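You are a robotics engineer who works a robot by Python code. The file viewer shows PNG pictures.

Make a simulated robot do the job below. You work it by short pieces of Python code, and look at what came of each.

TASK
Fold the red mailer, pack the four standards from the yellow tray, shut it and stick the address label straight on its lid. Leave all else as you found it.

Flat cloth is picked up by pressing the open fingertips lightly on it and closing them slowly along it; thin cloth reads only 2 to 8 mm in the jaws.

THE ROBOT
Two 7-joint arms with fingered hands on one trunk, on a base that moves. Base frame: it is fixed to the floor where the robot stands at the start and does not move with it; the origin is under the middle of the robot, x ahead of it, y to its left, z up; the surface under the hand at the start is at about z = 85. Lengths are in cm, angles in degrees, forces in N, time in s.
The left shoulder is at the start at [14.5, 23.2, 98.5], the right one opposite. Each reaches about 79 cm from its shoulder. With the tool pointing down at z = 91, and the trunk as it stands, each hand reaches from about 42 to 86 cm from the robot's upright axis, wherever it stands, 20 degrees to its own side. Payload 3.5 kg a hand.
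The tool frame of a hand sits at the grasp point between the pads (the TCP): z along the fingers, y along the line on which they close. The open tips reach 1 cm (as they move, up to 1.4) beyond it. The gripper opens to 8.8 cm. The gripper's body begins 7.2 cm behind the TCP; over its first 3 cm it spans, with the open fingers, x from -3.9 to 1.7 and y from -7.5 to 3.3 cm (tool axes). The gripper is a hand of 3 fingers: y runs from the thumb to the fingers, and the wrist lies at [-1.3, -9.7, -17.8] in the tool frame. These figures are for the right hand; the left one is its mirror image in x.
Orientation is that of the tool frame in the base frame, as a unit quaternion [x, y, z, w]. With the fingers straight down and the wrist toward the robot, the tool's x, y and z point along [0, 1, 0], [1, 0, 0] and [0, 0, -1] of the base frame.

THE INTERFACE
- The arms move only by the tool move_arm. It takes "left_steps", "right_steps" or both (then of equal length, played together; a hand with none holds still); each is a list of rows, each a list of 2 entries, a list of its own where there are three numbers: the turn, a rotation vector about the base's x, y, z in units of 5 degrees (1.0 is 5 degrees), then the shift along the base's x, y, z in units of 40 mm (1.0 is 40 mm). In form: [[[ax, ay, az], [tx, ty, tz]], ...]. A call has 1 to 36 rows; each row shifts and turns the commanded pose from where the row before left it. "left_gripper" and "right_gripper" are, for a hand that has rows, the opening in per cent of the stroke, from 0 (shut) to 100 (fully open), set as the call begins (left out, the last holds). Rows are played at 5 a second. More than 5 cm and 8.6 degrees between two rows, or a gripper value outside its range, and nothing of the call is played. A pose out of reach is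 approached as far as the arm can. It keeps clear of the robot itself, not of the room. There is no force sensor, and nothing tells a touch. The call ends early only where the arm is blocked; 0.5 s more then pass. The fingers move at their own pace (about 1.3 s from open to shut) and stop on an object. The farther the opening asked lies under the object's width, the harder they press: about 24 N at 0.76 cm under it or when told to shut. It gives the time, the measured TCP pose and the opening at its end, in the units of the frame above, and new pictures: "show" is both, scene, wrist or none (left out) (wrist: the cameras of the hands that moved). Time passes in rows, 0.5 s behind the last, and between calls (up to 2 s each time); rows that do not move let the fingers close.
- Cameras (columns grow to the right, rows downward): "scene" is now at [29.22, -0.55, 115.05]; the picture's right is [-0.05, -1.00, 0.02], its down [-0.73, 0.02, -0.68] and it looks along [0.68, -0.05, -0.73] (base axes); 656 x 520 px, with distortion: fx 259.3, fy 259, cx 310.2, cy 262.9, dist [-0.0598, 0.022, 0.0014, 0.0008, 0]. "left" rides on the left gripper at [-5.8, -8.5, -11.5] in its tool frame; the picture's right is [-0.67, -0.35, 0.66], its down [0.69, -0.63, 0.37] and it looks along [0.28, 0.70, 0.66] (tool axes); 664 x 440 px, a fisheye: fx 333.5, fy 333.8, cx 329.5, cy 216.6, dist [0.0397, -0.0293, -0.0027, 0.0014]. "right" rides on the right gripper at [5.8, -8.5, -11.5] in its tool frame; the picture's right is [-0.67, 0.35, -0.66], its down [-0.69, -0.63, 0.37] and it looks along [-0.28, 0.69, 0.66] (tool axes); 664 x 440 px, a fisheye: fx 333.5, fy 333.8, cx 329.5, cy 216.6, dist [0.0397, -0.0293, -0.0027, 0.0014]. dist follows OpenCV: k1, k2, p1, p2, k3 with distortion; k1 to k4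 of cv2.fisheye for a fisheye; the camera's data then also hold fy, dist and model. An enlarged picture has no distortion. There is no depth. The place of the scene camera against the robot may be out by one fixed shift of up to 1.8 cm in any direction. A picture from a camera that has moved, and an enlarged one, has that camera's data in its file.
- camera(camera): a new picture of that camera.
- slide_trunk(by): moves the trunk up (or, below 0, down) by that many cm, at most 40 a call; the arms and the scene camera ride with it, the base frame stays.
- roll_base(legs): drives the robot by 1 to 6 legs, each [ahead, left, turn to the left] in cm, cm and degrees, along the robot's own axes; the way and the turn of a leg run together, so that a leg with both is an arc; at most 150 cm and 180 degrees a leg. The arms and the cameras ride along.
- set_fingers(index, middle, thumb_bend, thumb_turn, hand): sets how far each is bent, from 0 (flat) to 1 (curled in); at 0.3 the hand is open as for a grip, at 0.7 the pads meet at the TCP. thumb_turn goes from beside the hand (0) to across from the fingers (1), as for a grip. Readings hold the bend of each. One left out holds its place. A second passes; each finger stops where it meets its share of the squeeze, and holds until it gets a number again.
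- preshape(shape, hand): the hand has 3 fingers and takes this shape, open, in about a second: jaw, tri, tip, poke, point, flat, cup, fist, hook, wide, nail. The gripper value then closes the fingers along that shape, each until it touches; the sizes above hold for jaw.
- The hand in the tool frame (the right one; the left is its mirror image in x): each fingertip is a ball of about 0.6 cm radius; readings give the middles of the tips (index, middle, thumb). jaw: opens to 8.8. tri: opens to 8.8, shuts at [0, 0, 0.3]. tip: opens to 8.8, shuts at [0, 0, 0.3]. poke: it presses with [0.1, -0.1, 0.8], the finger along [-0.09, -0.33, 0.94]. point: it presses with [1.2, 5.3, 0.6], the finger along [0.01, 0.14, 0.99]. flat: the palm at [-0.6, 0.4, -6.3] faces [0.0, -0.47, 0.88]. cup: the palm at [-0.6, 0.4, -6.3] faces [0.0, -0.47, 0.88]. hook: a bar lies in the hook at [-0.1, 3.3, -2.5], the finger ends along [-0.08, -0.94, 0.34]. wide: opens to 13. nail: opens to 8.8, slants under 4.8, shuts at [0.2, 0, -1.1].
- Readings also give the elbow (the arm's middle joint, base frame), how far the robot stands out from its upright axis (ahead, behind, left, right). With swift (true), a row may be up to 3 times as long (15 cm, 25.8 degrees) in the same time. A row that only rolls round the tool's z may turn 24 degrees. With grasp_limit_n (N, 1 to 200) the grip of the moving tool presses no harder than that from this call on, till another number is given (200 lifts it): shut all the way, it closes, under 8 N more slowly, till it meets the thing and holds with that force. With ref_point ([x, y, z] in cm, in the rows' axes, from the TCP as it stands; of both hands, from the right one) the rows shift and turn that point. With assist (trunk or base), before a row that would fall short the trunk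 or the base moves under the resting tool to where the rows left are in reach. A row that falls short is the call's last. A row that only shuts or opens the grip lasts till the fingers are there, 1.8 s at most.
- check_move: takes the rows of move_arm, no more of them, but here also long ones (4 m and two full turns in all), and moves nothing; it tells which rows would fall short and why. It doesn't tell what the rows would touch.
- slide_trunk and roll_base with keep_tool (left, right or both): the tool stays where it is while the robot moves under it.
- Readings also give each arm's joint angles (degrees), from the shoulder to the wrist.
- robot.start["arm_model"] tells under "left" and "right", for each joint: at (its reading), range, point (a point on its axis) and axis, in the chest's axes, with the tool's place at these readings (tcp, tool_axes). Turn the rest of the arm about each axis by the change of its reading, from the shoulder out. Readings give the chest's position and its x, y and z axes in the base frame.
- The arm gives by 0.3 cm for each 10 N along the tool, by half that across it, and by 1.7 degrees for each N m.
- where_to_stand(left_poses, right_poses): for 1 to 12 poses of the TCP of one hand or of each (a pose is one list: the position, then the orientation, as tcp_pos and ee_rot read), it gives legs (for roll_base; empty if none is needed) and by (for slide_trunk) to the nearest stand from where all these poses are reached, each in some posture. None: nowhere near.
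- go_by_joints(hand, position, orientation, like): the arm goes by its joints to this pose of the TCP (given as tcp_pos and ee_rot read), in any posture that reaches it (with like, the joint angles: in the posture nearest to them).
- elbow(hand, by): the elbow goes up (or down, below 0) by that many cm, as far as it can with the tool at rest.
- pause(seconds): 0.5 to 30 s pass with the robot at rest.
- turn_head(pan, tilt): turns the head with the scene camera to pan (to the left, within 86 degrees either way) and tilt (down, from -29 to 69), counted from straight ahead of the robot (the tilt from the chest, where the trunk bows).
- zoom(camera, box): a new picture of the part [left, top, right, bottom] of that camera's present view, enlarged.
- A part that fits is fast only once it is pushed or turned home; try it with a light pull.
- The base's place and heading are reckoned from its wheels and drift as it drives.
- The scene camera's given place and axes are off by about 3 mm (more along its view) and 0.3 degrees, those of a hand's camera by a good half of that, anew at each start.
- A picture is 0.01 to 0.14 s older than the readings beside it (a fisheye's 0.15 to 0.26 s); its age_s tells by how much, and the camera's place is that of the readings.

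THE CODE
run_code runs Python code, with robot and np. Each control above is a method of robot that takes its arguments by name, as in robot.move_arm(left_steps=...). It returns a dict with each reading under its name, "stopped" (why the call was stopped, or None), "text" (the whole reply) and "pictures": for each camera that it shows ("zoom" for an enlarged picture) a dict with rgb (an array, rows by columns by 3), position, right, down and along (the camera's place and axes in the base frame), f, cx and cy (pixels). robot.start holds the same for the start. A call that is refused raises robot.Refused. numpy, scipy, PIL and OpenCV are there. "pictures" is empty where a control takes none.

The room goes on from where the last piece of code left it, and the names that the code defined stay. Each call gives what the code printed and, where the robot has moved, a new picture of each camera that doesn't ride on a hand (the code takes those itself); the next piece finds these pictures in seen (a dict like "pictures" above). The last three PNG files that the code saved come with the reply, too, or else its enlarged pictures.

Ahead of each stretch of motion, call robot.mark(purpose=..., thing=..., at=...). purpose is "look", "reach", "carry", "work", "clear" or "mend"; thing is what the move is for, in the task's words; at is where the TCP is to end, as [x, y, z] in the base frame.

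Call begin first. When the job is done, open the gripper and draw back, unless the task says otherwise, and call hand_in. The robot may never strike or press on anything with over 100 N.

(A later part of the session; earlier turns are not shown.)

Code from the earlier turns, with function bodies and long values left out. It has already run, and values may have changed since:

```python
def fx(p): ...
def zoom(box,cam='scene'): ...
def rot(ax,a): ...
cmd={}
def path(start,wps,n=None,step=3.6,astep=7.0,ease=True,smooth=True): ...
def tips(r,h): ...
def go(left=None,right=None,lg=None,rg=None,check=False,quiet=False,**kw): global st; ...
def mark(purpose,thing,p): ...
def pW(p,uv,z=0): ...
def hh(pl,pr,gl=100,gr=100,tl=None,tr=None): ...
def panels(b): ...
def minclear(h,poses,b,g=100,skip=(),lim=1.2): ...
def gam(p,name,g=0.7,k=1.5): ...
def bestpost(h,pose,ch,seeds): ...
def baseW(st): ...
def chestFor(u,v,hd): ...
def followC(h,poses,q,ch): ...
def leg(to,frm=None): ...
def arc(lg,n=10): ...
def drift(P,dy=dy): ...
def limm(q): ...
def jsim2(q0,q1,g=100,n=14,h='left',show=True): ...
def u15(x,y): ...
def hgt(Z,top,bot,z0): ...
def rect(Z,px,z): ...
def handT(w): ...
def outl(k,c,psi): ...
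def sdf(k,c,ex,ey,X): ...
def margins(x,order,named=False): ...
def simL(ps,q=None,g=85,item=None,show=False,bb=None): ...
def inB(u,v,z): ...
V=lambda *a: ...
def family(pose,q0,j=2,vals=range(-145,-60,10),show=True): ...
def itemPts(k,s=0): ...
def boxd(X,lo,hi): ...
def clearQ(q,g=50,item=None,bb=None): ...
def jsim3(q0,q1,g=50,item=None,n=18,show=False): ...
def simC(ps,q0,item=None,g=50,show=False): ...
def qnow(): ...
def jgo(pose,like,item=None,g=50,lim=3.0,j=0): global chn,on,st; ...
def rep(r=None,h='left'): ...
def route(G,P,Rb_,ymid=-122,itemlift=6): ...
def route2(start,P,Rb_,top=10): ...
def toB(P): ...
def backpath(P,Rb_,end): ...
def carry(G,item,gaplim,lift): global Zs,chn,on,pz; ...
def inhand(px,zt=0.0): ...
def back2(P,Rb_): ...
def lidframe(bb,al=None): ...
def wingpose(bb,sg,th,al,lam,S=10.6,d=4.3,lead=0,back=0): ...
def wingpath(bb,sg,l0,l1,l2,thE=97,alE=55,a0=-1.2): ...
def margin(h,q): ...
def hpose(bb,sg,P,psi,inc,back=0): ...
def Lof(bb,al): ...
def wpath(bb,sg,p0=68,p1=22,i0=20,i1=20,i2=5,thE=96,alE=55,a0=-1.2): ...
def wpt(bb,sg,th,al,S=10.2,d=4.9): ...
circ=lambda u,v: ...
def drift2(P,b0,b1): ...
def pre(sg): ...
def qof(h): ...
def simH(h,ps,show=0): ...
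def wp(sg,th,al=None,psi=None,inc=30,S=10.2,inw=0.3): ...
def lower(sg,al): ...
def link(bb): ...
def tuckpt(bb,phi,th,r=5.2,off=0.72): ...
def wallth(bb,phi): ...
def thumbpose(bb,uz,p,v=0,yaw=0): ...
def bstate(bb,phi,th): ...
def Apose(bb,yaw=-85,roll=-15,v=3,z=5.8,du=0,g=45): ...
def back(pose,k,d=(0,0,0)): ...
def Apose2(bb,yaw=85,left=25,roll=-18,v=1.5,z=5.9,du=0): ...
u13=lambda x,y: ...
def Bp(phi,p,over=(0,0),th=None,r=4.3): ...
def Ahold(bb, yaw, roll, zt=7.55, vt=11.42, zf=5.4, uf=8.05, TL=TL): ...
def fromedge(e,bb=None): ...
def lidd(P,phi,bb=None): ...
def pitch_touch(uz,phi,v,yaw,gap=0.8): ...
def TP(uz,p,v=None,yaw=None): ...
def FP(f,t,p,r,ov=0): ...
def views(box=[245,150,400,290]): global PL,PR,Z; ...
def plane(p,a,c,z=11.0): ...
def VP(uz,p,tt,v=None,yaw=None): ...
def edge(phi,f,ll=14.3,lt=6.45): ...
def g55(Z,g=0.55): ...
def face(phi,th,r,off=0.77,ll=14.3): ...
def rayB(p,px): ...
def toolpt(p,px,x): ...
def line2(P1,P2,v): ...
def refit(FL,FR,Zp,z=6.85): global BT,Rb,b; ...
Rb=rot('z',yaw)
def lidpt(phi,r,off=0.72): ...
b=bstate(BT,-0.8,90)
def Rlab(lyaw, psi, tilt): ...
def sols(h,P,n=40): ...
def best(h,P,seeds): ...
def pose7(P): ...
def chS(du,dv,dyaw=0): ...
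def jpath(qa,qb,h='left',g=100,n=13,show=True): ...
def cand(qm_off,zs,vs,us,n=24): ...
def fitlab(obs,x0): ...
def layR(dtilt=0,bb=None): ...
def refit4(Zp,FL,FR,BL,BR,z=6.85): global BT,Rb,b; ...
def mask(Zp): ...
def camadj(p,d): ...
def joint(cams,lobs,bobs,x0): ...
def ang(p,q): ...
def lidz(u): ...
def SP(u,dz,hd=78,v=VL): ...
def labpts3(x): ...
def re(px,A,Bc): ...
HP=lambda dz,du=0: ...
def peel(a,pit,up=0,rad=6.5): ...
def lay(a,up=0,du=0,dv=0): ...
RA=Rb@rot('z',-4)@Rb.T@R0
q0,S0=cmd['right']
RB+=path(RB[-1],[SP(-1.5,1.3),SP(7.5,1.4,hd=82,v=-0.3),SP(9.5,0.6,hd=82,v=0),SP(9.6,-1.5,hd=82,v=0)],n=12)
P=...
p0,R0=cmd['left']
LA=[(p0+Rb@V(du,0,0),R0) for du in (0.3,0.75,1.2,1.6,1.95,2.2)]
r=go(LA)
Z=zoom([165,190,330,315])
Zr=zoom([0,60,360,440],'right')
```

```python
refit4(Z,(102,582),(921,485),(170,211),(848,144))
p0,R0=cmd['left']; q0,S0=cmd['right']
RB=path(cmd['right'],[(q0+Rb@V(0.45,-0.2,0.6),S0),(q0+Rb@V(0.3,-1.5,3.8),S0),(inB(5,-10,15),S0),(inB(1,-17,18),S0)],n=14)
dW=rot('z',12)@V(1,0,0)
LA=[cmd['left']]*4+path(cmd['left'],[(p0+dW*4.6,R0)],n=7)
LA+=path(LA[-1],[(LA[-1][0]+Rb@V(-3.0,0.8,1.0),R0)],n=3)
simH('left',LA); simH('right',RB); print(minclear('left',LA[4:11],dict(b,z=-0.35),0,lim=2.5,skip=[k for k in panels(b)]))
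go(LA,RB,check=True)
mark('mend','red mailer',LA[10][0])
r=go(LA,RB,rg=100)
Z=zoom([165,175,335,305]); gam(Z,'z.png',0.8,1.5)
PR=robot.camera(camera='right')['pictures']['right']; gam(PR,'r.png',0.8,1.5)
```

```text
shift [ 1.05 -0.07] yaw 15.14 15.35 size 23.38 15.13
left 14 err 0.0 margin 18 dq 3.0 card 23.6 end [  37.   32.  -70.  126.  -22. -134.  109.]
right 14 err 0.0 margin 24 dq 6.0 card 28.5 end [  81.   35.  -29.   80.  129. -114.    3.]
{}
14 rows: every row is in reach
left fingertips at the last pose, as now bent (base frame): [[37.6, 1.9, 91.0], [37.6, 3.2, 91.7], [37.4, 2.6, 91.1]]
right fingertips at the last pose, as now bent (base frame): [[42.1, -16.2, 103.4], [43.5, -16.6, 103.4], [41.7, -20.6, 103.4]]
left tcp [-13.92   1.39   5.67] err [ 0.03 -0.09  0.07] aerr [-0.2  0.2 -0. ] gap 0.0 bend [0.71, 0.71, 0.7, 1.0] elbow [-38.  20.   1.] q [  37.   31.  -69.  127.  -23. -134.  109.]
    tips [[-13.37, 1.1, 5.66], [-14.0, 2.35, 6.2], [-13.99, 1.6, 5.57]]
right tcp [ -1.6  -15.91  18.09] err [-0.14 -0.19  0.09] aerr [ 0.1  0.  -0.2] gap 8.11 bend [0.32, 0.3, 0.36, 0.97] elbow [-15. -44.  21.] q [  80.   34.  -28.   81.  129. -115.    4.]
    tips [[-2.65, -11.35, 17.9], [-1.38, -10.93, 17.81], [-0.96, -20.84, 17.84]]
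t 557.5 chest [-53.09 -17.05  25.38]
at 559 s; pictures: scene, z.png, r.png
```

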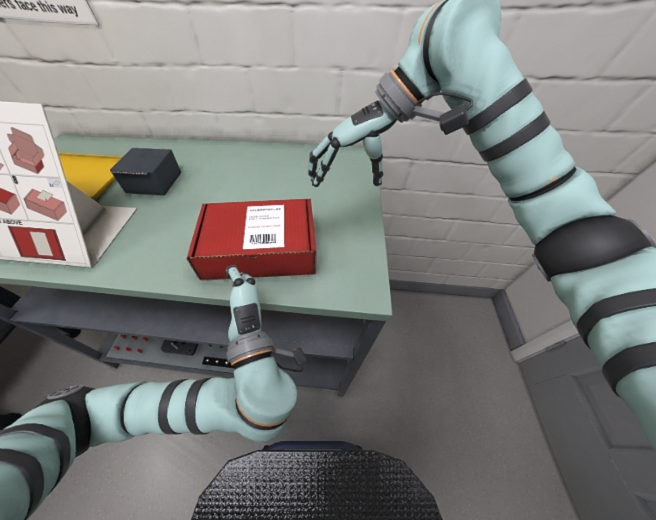

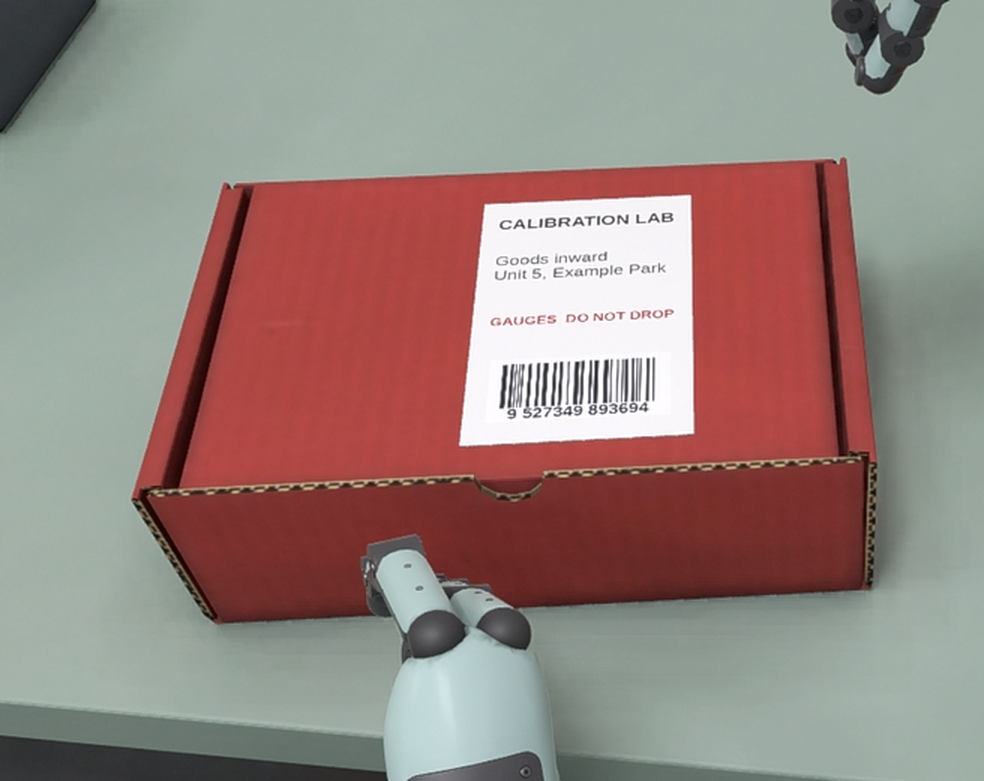

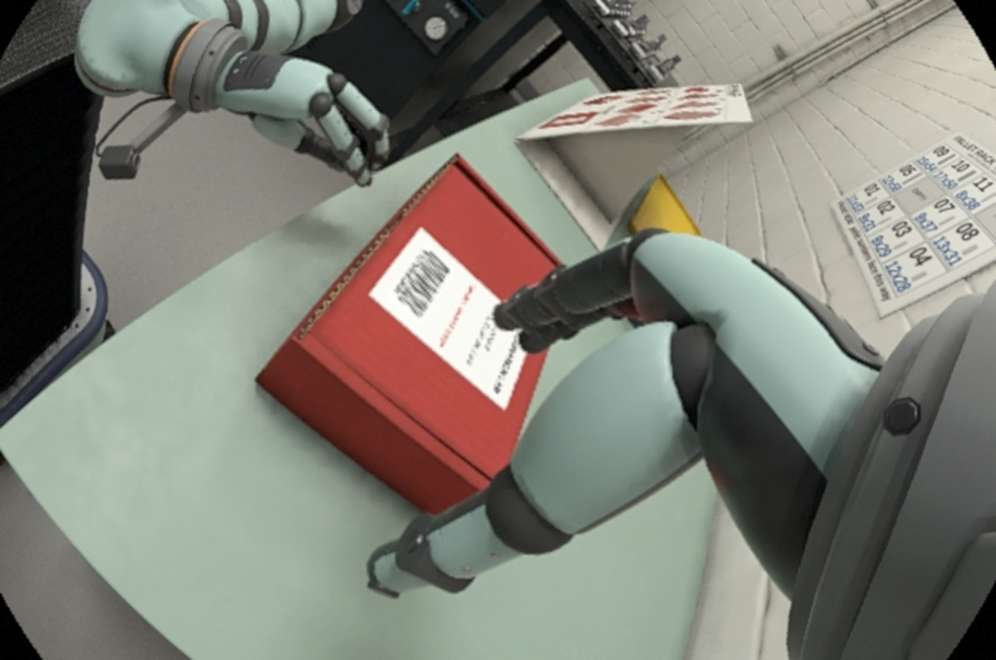

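```python
refit4(Z,(132,499),(877,462),(224,183),(844,158)); print(b['u'],b['v'],b['yaw'],'FL corner',inB(-7.5,11.7,0).round(1))
P={k:toB(pW(Z,u15(*px),z)) for k,px,z in [('FL',(484,204),6.87),('FR',(691,195),6.87),('NL',(459,446),6.68),('NR',(694,434),6.68)]}
print({k:v.round(2)[:2].tolist() for k,v in P.items()},ang(P['FR'],P['FL'])-90,ang(P['NR'],P['NL'])-90,ang(P['NL'],P['FL']),ang(P['NR'],P['FR']))
Zr=zoom([160,90,390,350],'right'); gam(Zr,'r.png',0.7,1.5)
PL=robot.camera(camera='left')['pictures']['left']; gam(PL,'l.png',0.6,1.5)
p0,R0=cmd['left']
for tgt,yaw,pit in (((-16,8,18),0,8),((-17,10,20),0,12),((-18,8,22),5,15)):
    Re=rot('z',yaw)@Rb@rot('v',pit)@Rb.T@R0
    LA=path(cmd['left'],[(p0+V(-1.5,1.5,3.0),R0),(V(*tgt),Re)],n=9); simH('left',LA); print(minclear('left',LA,dict(b,z=-0.35),100,lim=2.0))
```

```text
shift [ 4.62 -0.79] yaw 10.39 10.57 size 23.37 15.1
-2.2198212770670556 0.8620389560981585 10.445286436978657 FL corner [-11.7  11.    0. ]
{'FL': [5.73, 1.83], 'FR': [5.74, -5.82], 'NL': [-5.87, 1.72], 'NR': [-5.85, -5.88]} 0.09999999999999432 0.18000000000000682 0.57 0.29
left 9 err 3.32 margin 2 dq 62.0 card 24.1 end [  5. -21. -27. 142. -56. -56.  20.]
{'thtip/table': (1.96, 0)}
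left 9 err 5.32 margin 2 dq 71.0 card 24.3 end [ 17. -21. -24. 142. -50. -72.  17.]
{}
left 9 err 4.18 margin 2 dq 50.0 card 24.5 end [ 29. -21. -28. 142. -49. -95.  19.]
{}
at 562 s; pictures: r.png, l.png
```

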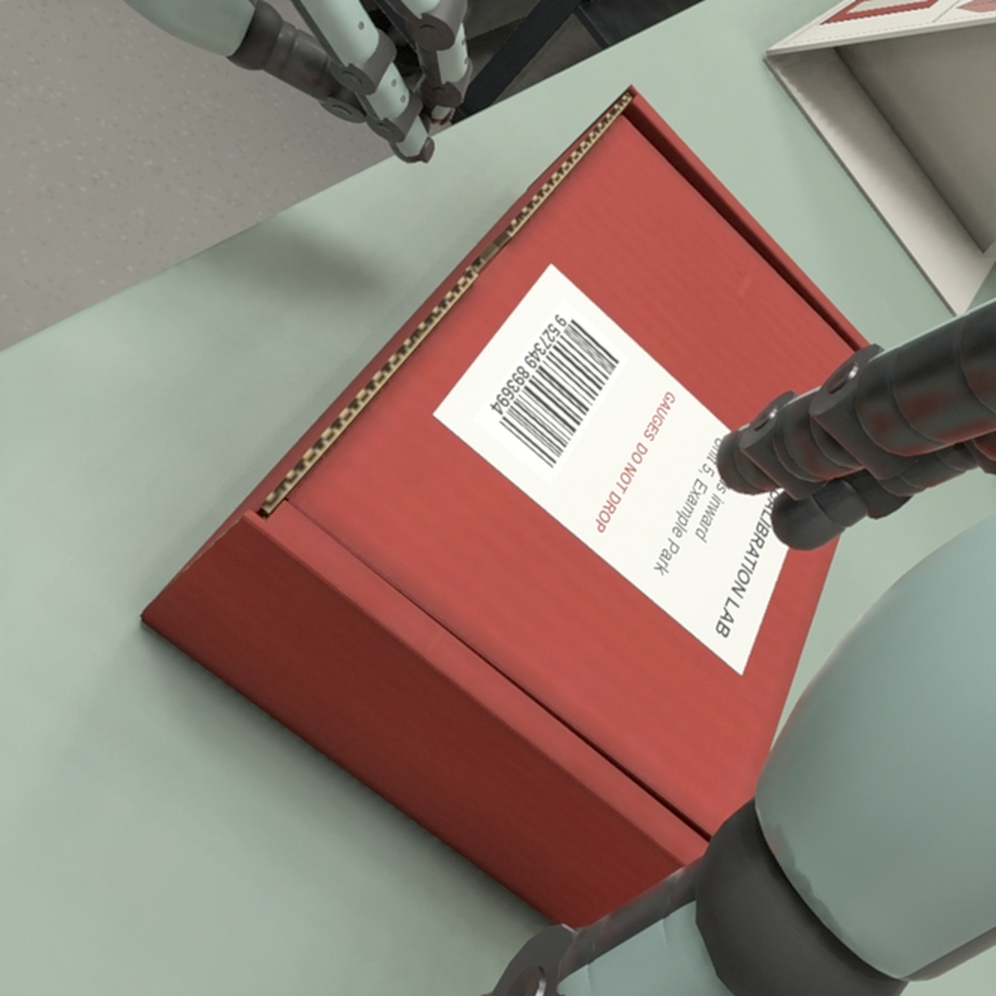

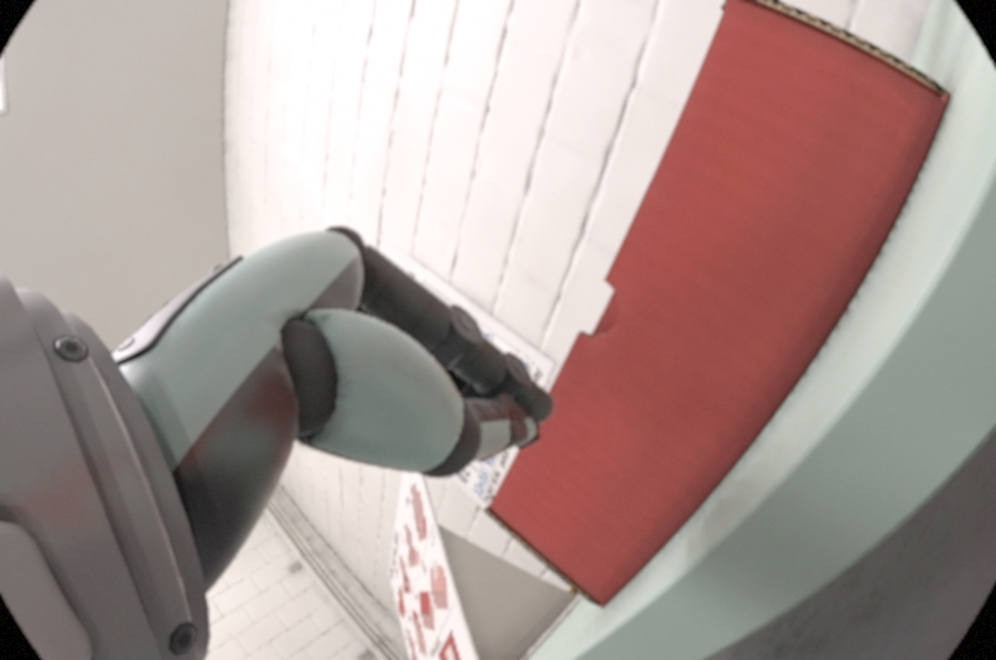

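```python
for tgt,yaw,pit in (((-9,12,20),0,0),((-8,12,22),10,0),((-12,10,18),15,-10),((-10,8,22),15,-5),((-13,12,16),20,-15),((-6,10,24),10,5)):
    Re=rot('z',yaw)@Rb@rot('v',pit)@Rb.T@R0
    LA=path(cmd['left'],[(p0+V(-0.6,1.5,4.0),R0),(V(*tgt),Re)],n=9); print(tgt,yaw,pit); simH('left',LA); print(minclear('left',LA,dict(b,z=-0.35),100,lim=2.0))
```

```text
(-9, 12, 20) 0 0
left 9 err 0.25 margin 2 dq 33.0 card 22.8 end [ 23.   9. -15. 141. -28. -74.  37.]
{}
(-8, 12, 22) 10 0
left 9 err 0.0 margin 3 dq 5.0 card 19.6 end [  49.   41.  -39.  136.    2. -132.   90.]
{}
(-12, 10, 18) 15 -10
left 9 err 0.0 margin 8 dq 4.0 card 21.2 end [  44.   38.  -53.  133.  -18. -139.   99.]
{}
(-10, 8, 22) 15 -5
left 9 err 0.0 margin 6 dq 4.0 card 20.0 end [  51.   31.  -47.  132.   -9. -141.   90.]
{}
(-13, 12, 16) 20 -15
left 9 err 0.0 margin 9 dq 4.0 card 22.5 end [  40.   39.  -54.  129.  -25. -141.  106.]
{}
(-6, 10, 24) 10 5
left 9 err 0.0 margin 3 dq 6.0 card 19.1 end [  55.   33.  -35.  131.    8. -135.   83.]
{}
at 562 s; pictures: none, as the robot has not moved
```

```python
Re=rot('z',18)@Rb@rot('v',-12)@Rb.T@R0
LA=path(cmd['left'],[(p0+V(-0.6,1.5,4.0),R0),(V(-12,11,18),Re)],n=9); simH('left',LA); go(LA,check=True)
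mark('clear','red mailer',LA[-1][0])
r=go(LA,lg=100)
Z=zoom([165,175,335,305]); gam(Z,'z.png',0.8,1.5)
Z3=zoom([0,95,260,300]); gam(Z3,'z3.png',0.9,1.5)
PL=robot.camera(camera='left')['pictures']['left']; gam(PL,'l.png',0.7,1.5)
```

```text
left 9 err 0.0 margin 9 dq 4.0 card 21.4 end [  43.   38.  -52.  131.  -20. -140.  101.]
9 rows: every row is in reach
left fingertips at the last pose, as now bent (base frame): [[43.3, 10.1, 103.7], [42.7, 11.3, 104.1], [42.7, 10.6, 103.6]]
left tcp [-12.01  10.95  18.1 ] err [-0.01 -0.05  0.1 ] aerr [-0.2  0.1 -0.1] gap 8.23 bend [0.3, 0.3, 0.35, 0.97] elbow [-35.  23.   5.] q [  43.   38.  -52.  131.  -20. -140.  101.]
    tips [[-10.22, 11.18, 22.73], [-11.19, 12.1, 22.96], [-13.18, 10.66, 13.26]]
right tcp [ -1.61 -15.89  18.09] err [-0.15 -0.17  0.09] aerr [ 0.1  0.  -0.2] gap 8.11 bend [0.31, 0.3, 0.36, 0.97] elbow [-15. -44.  21.] q [  80.   34.  -28.   81.  129. -115.    4.]
    tips [[-2.72, -11.23, 17.95], [-1.38, -10.92, 17.81], [-0.96, -20.82, 17.84]]
t 566.5 chest [-53.21 -16.92  25.49]
at 569 s; pictures: scene, z.png, z3.png, l.png
```

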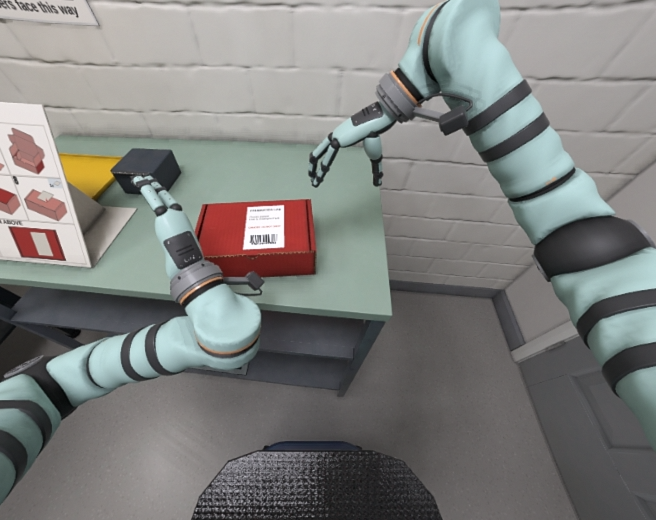

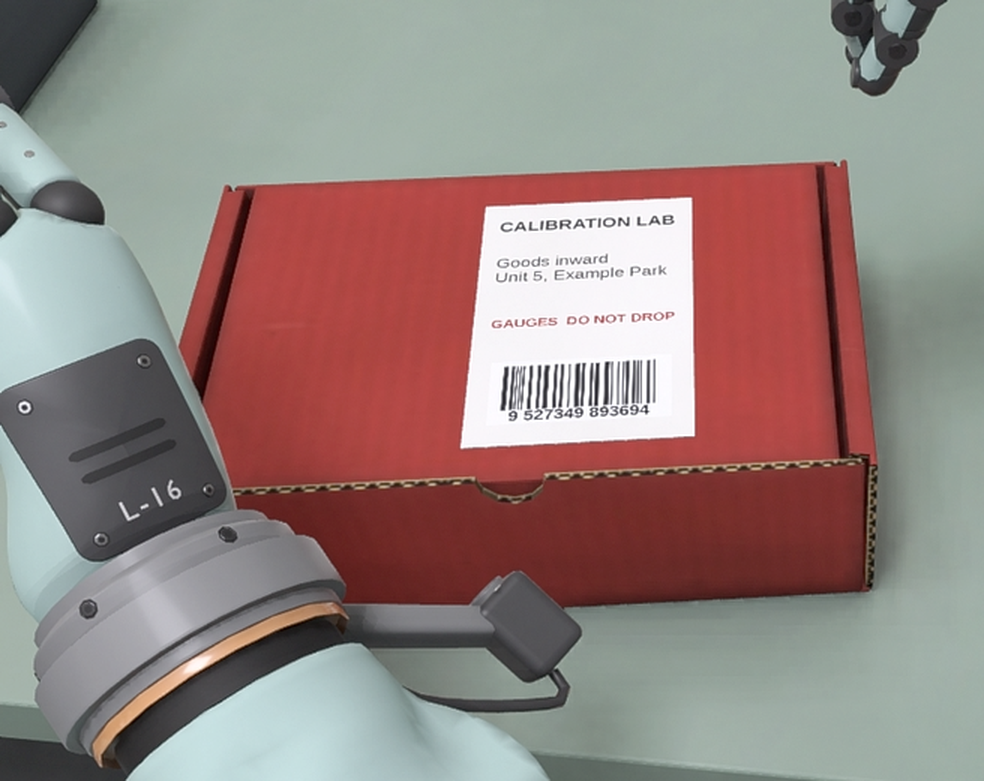

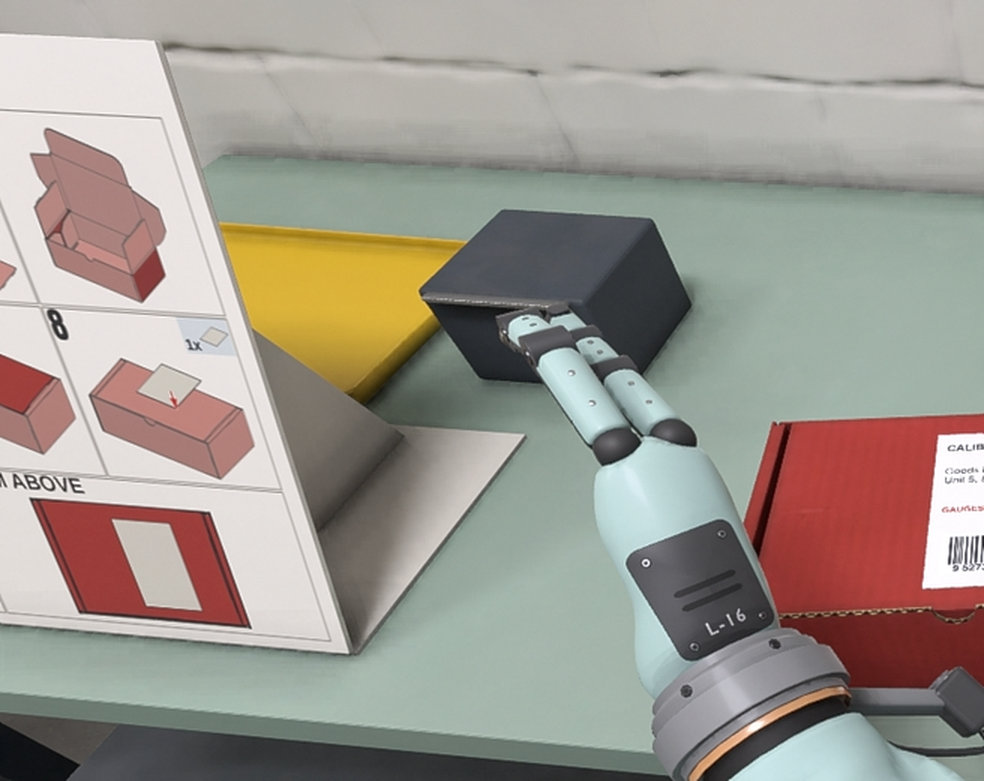

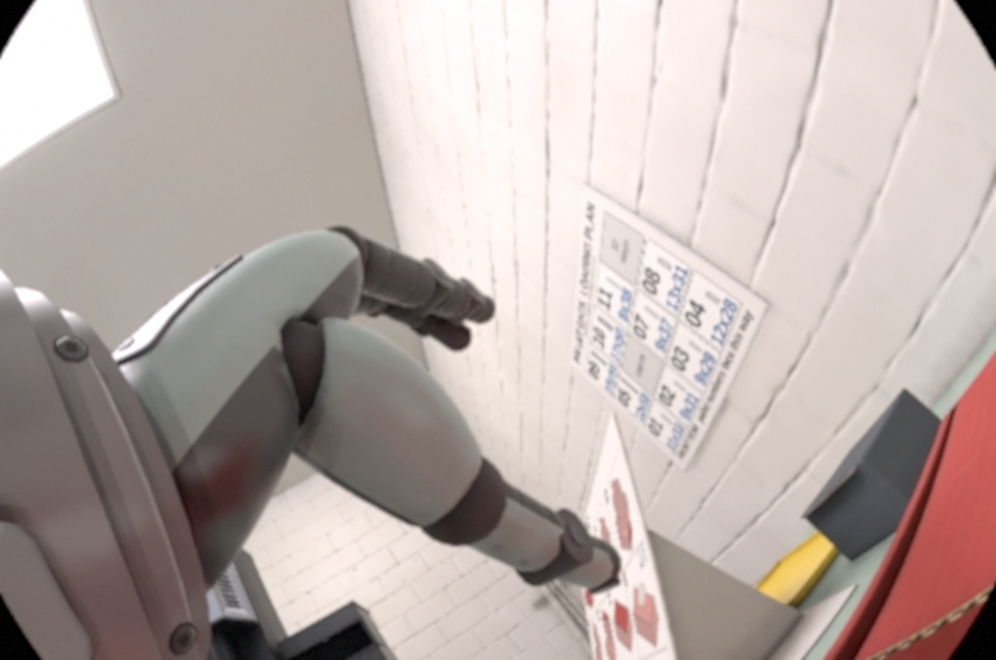

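Request:
hand_in()

```text
Handed in.
```

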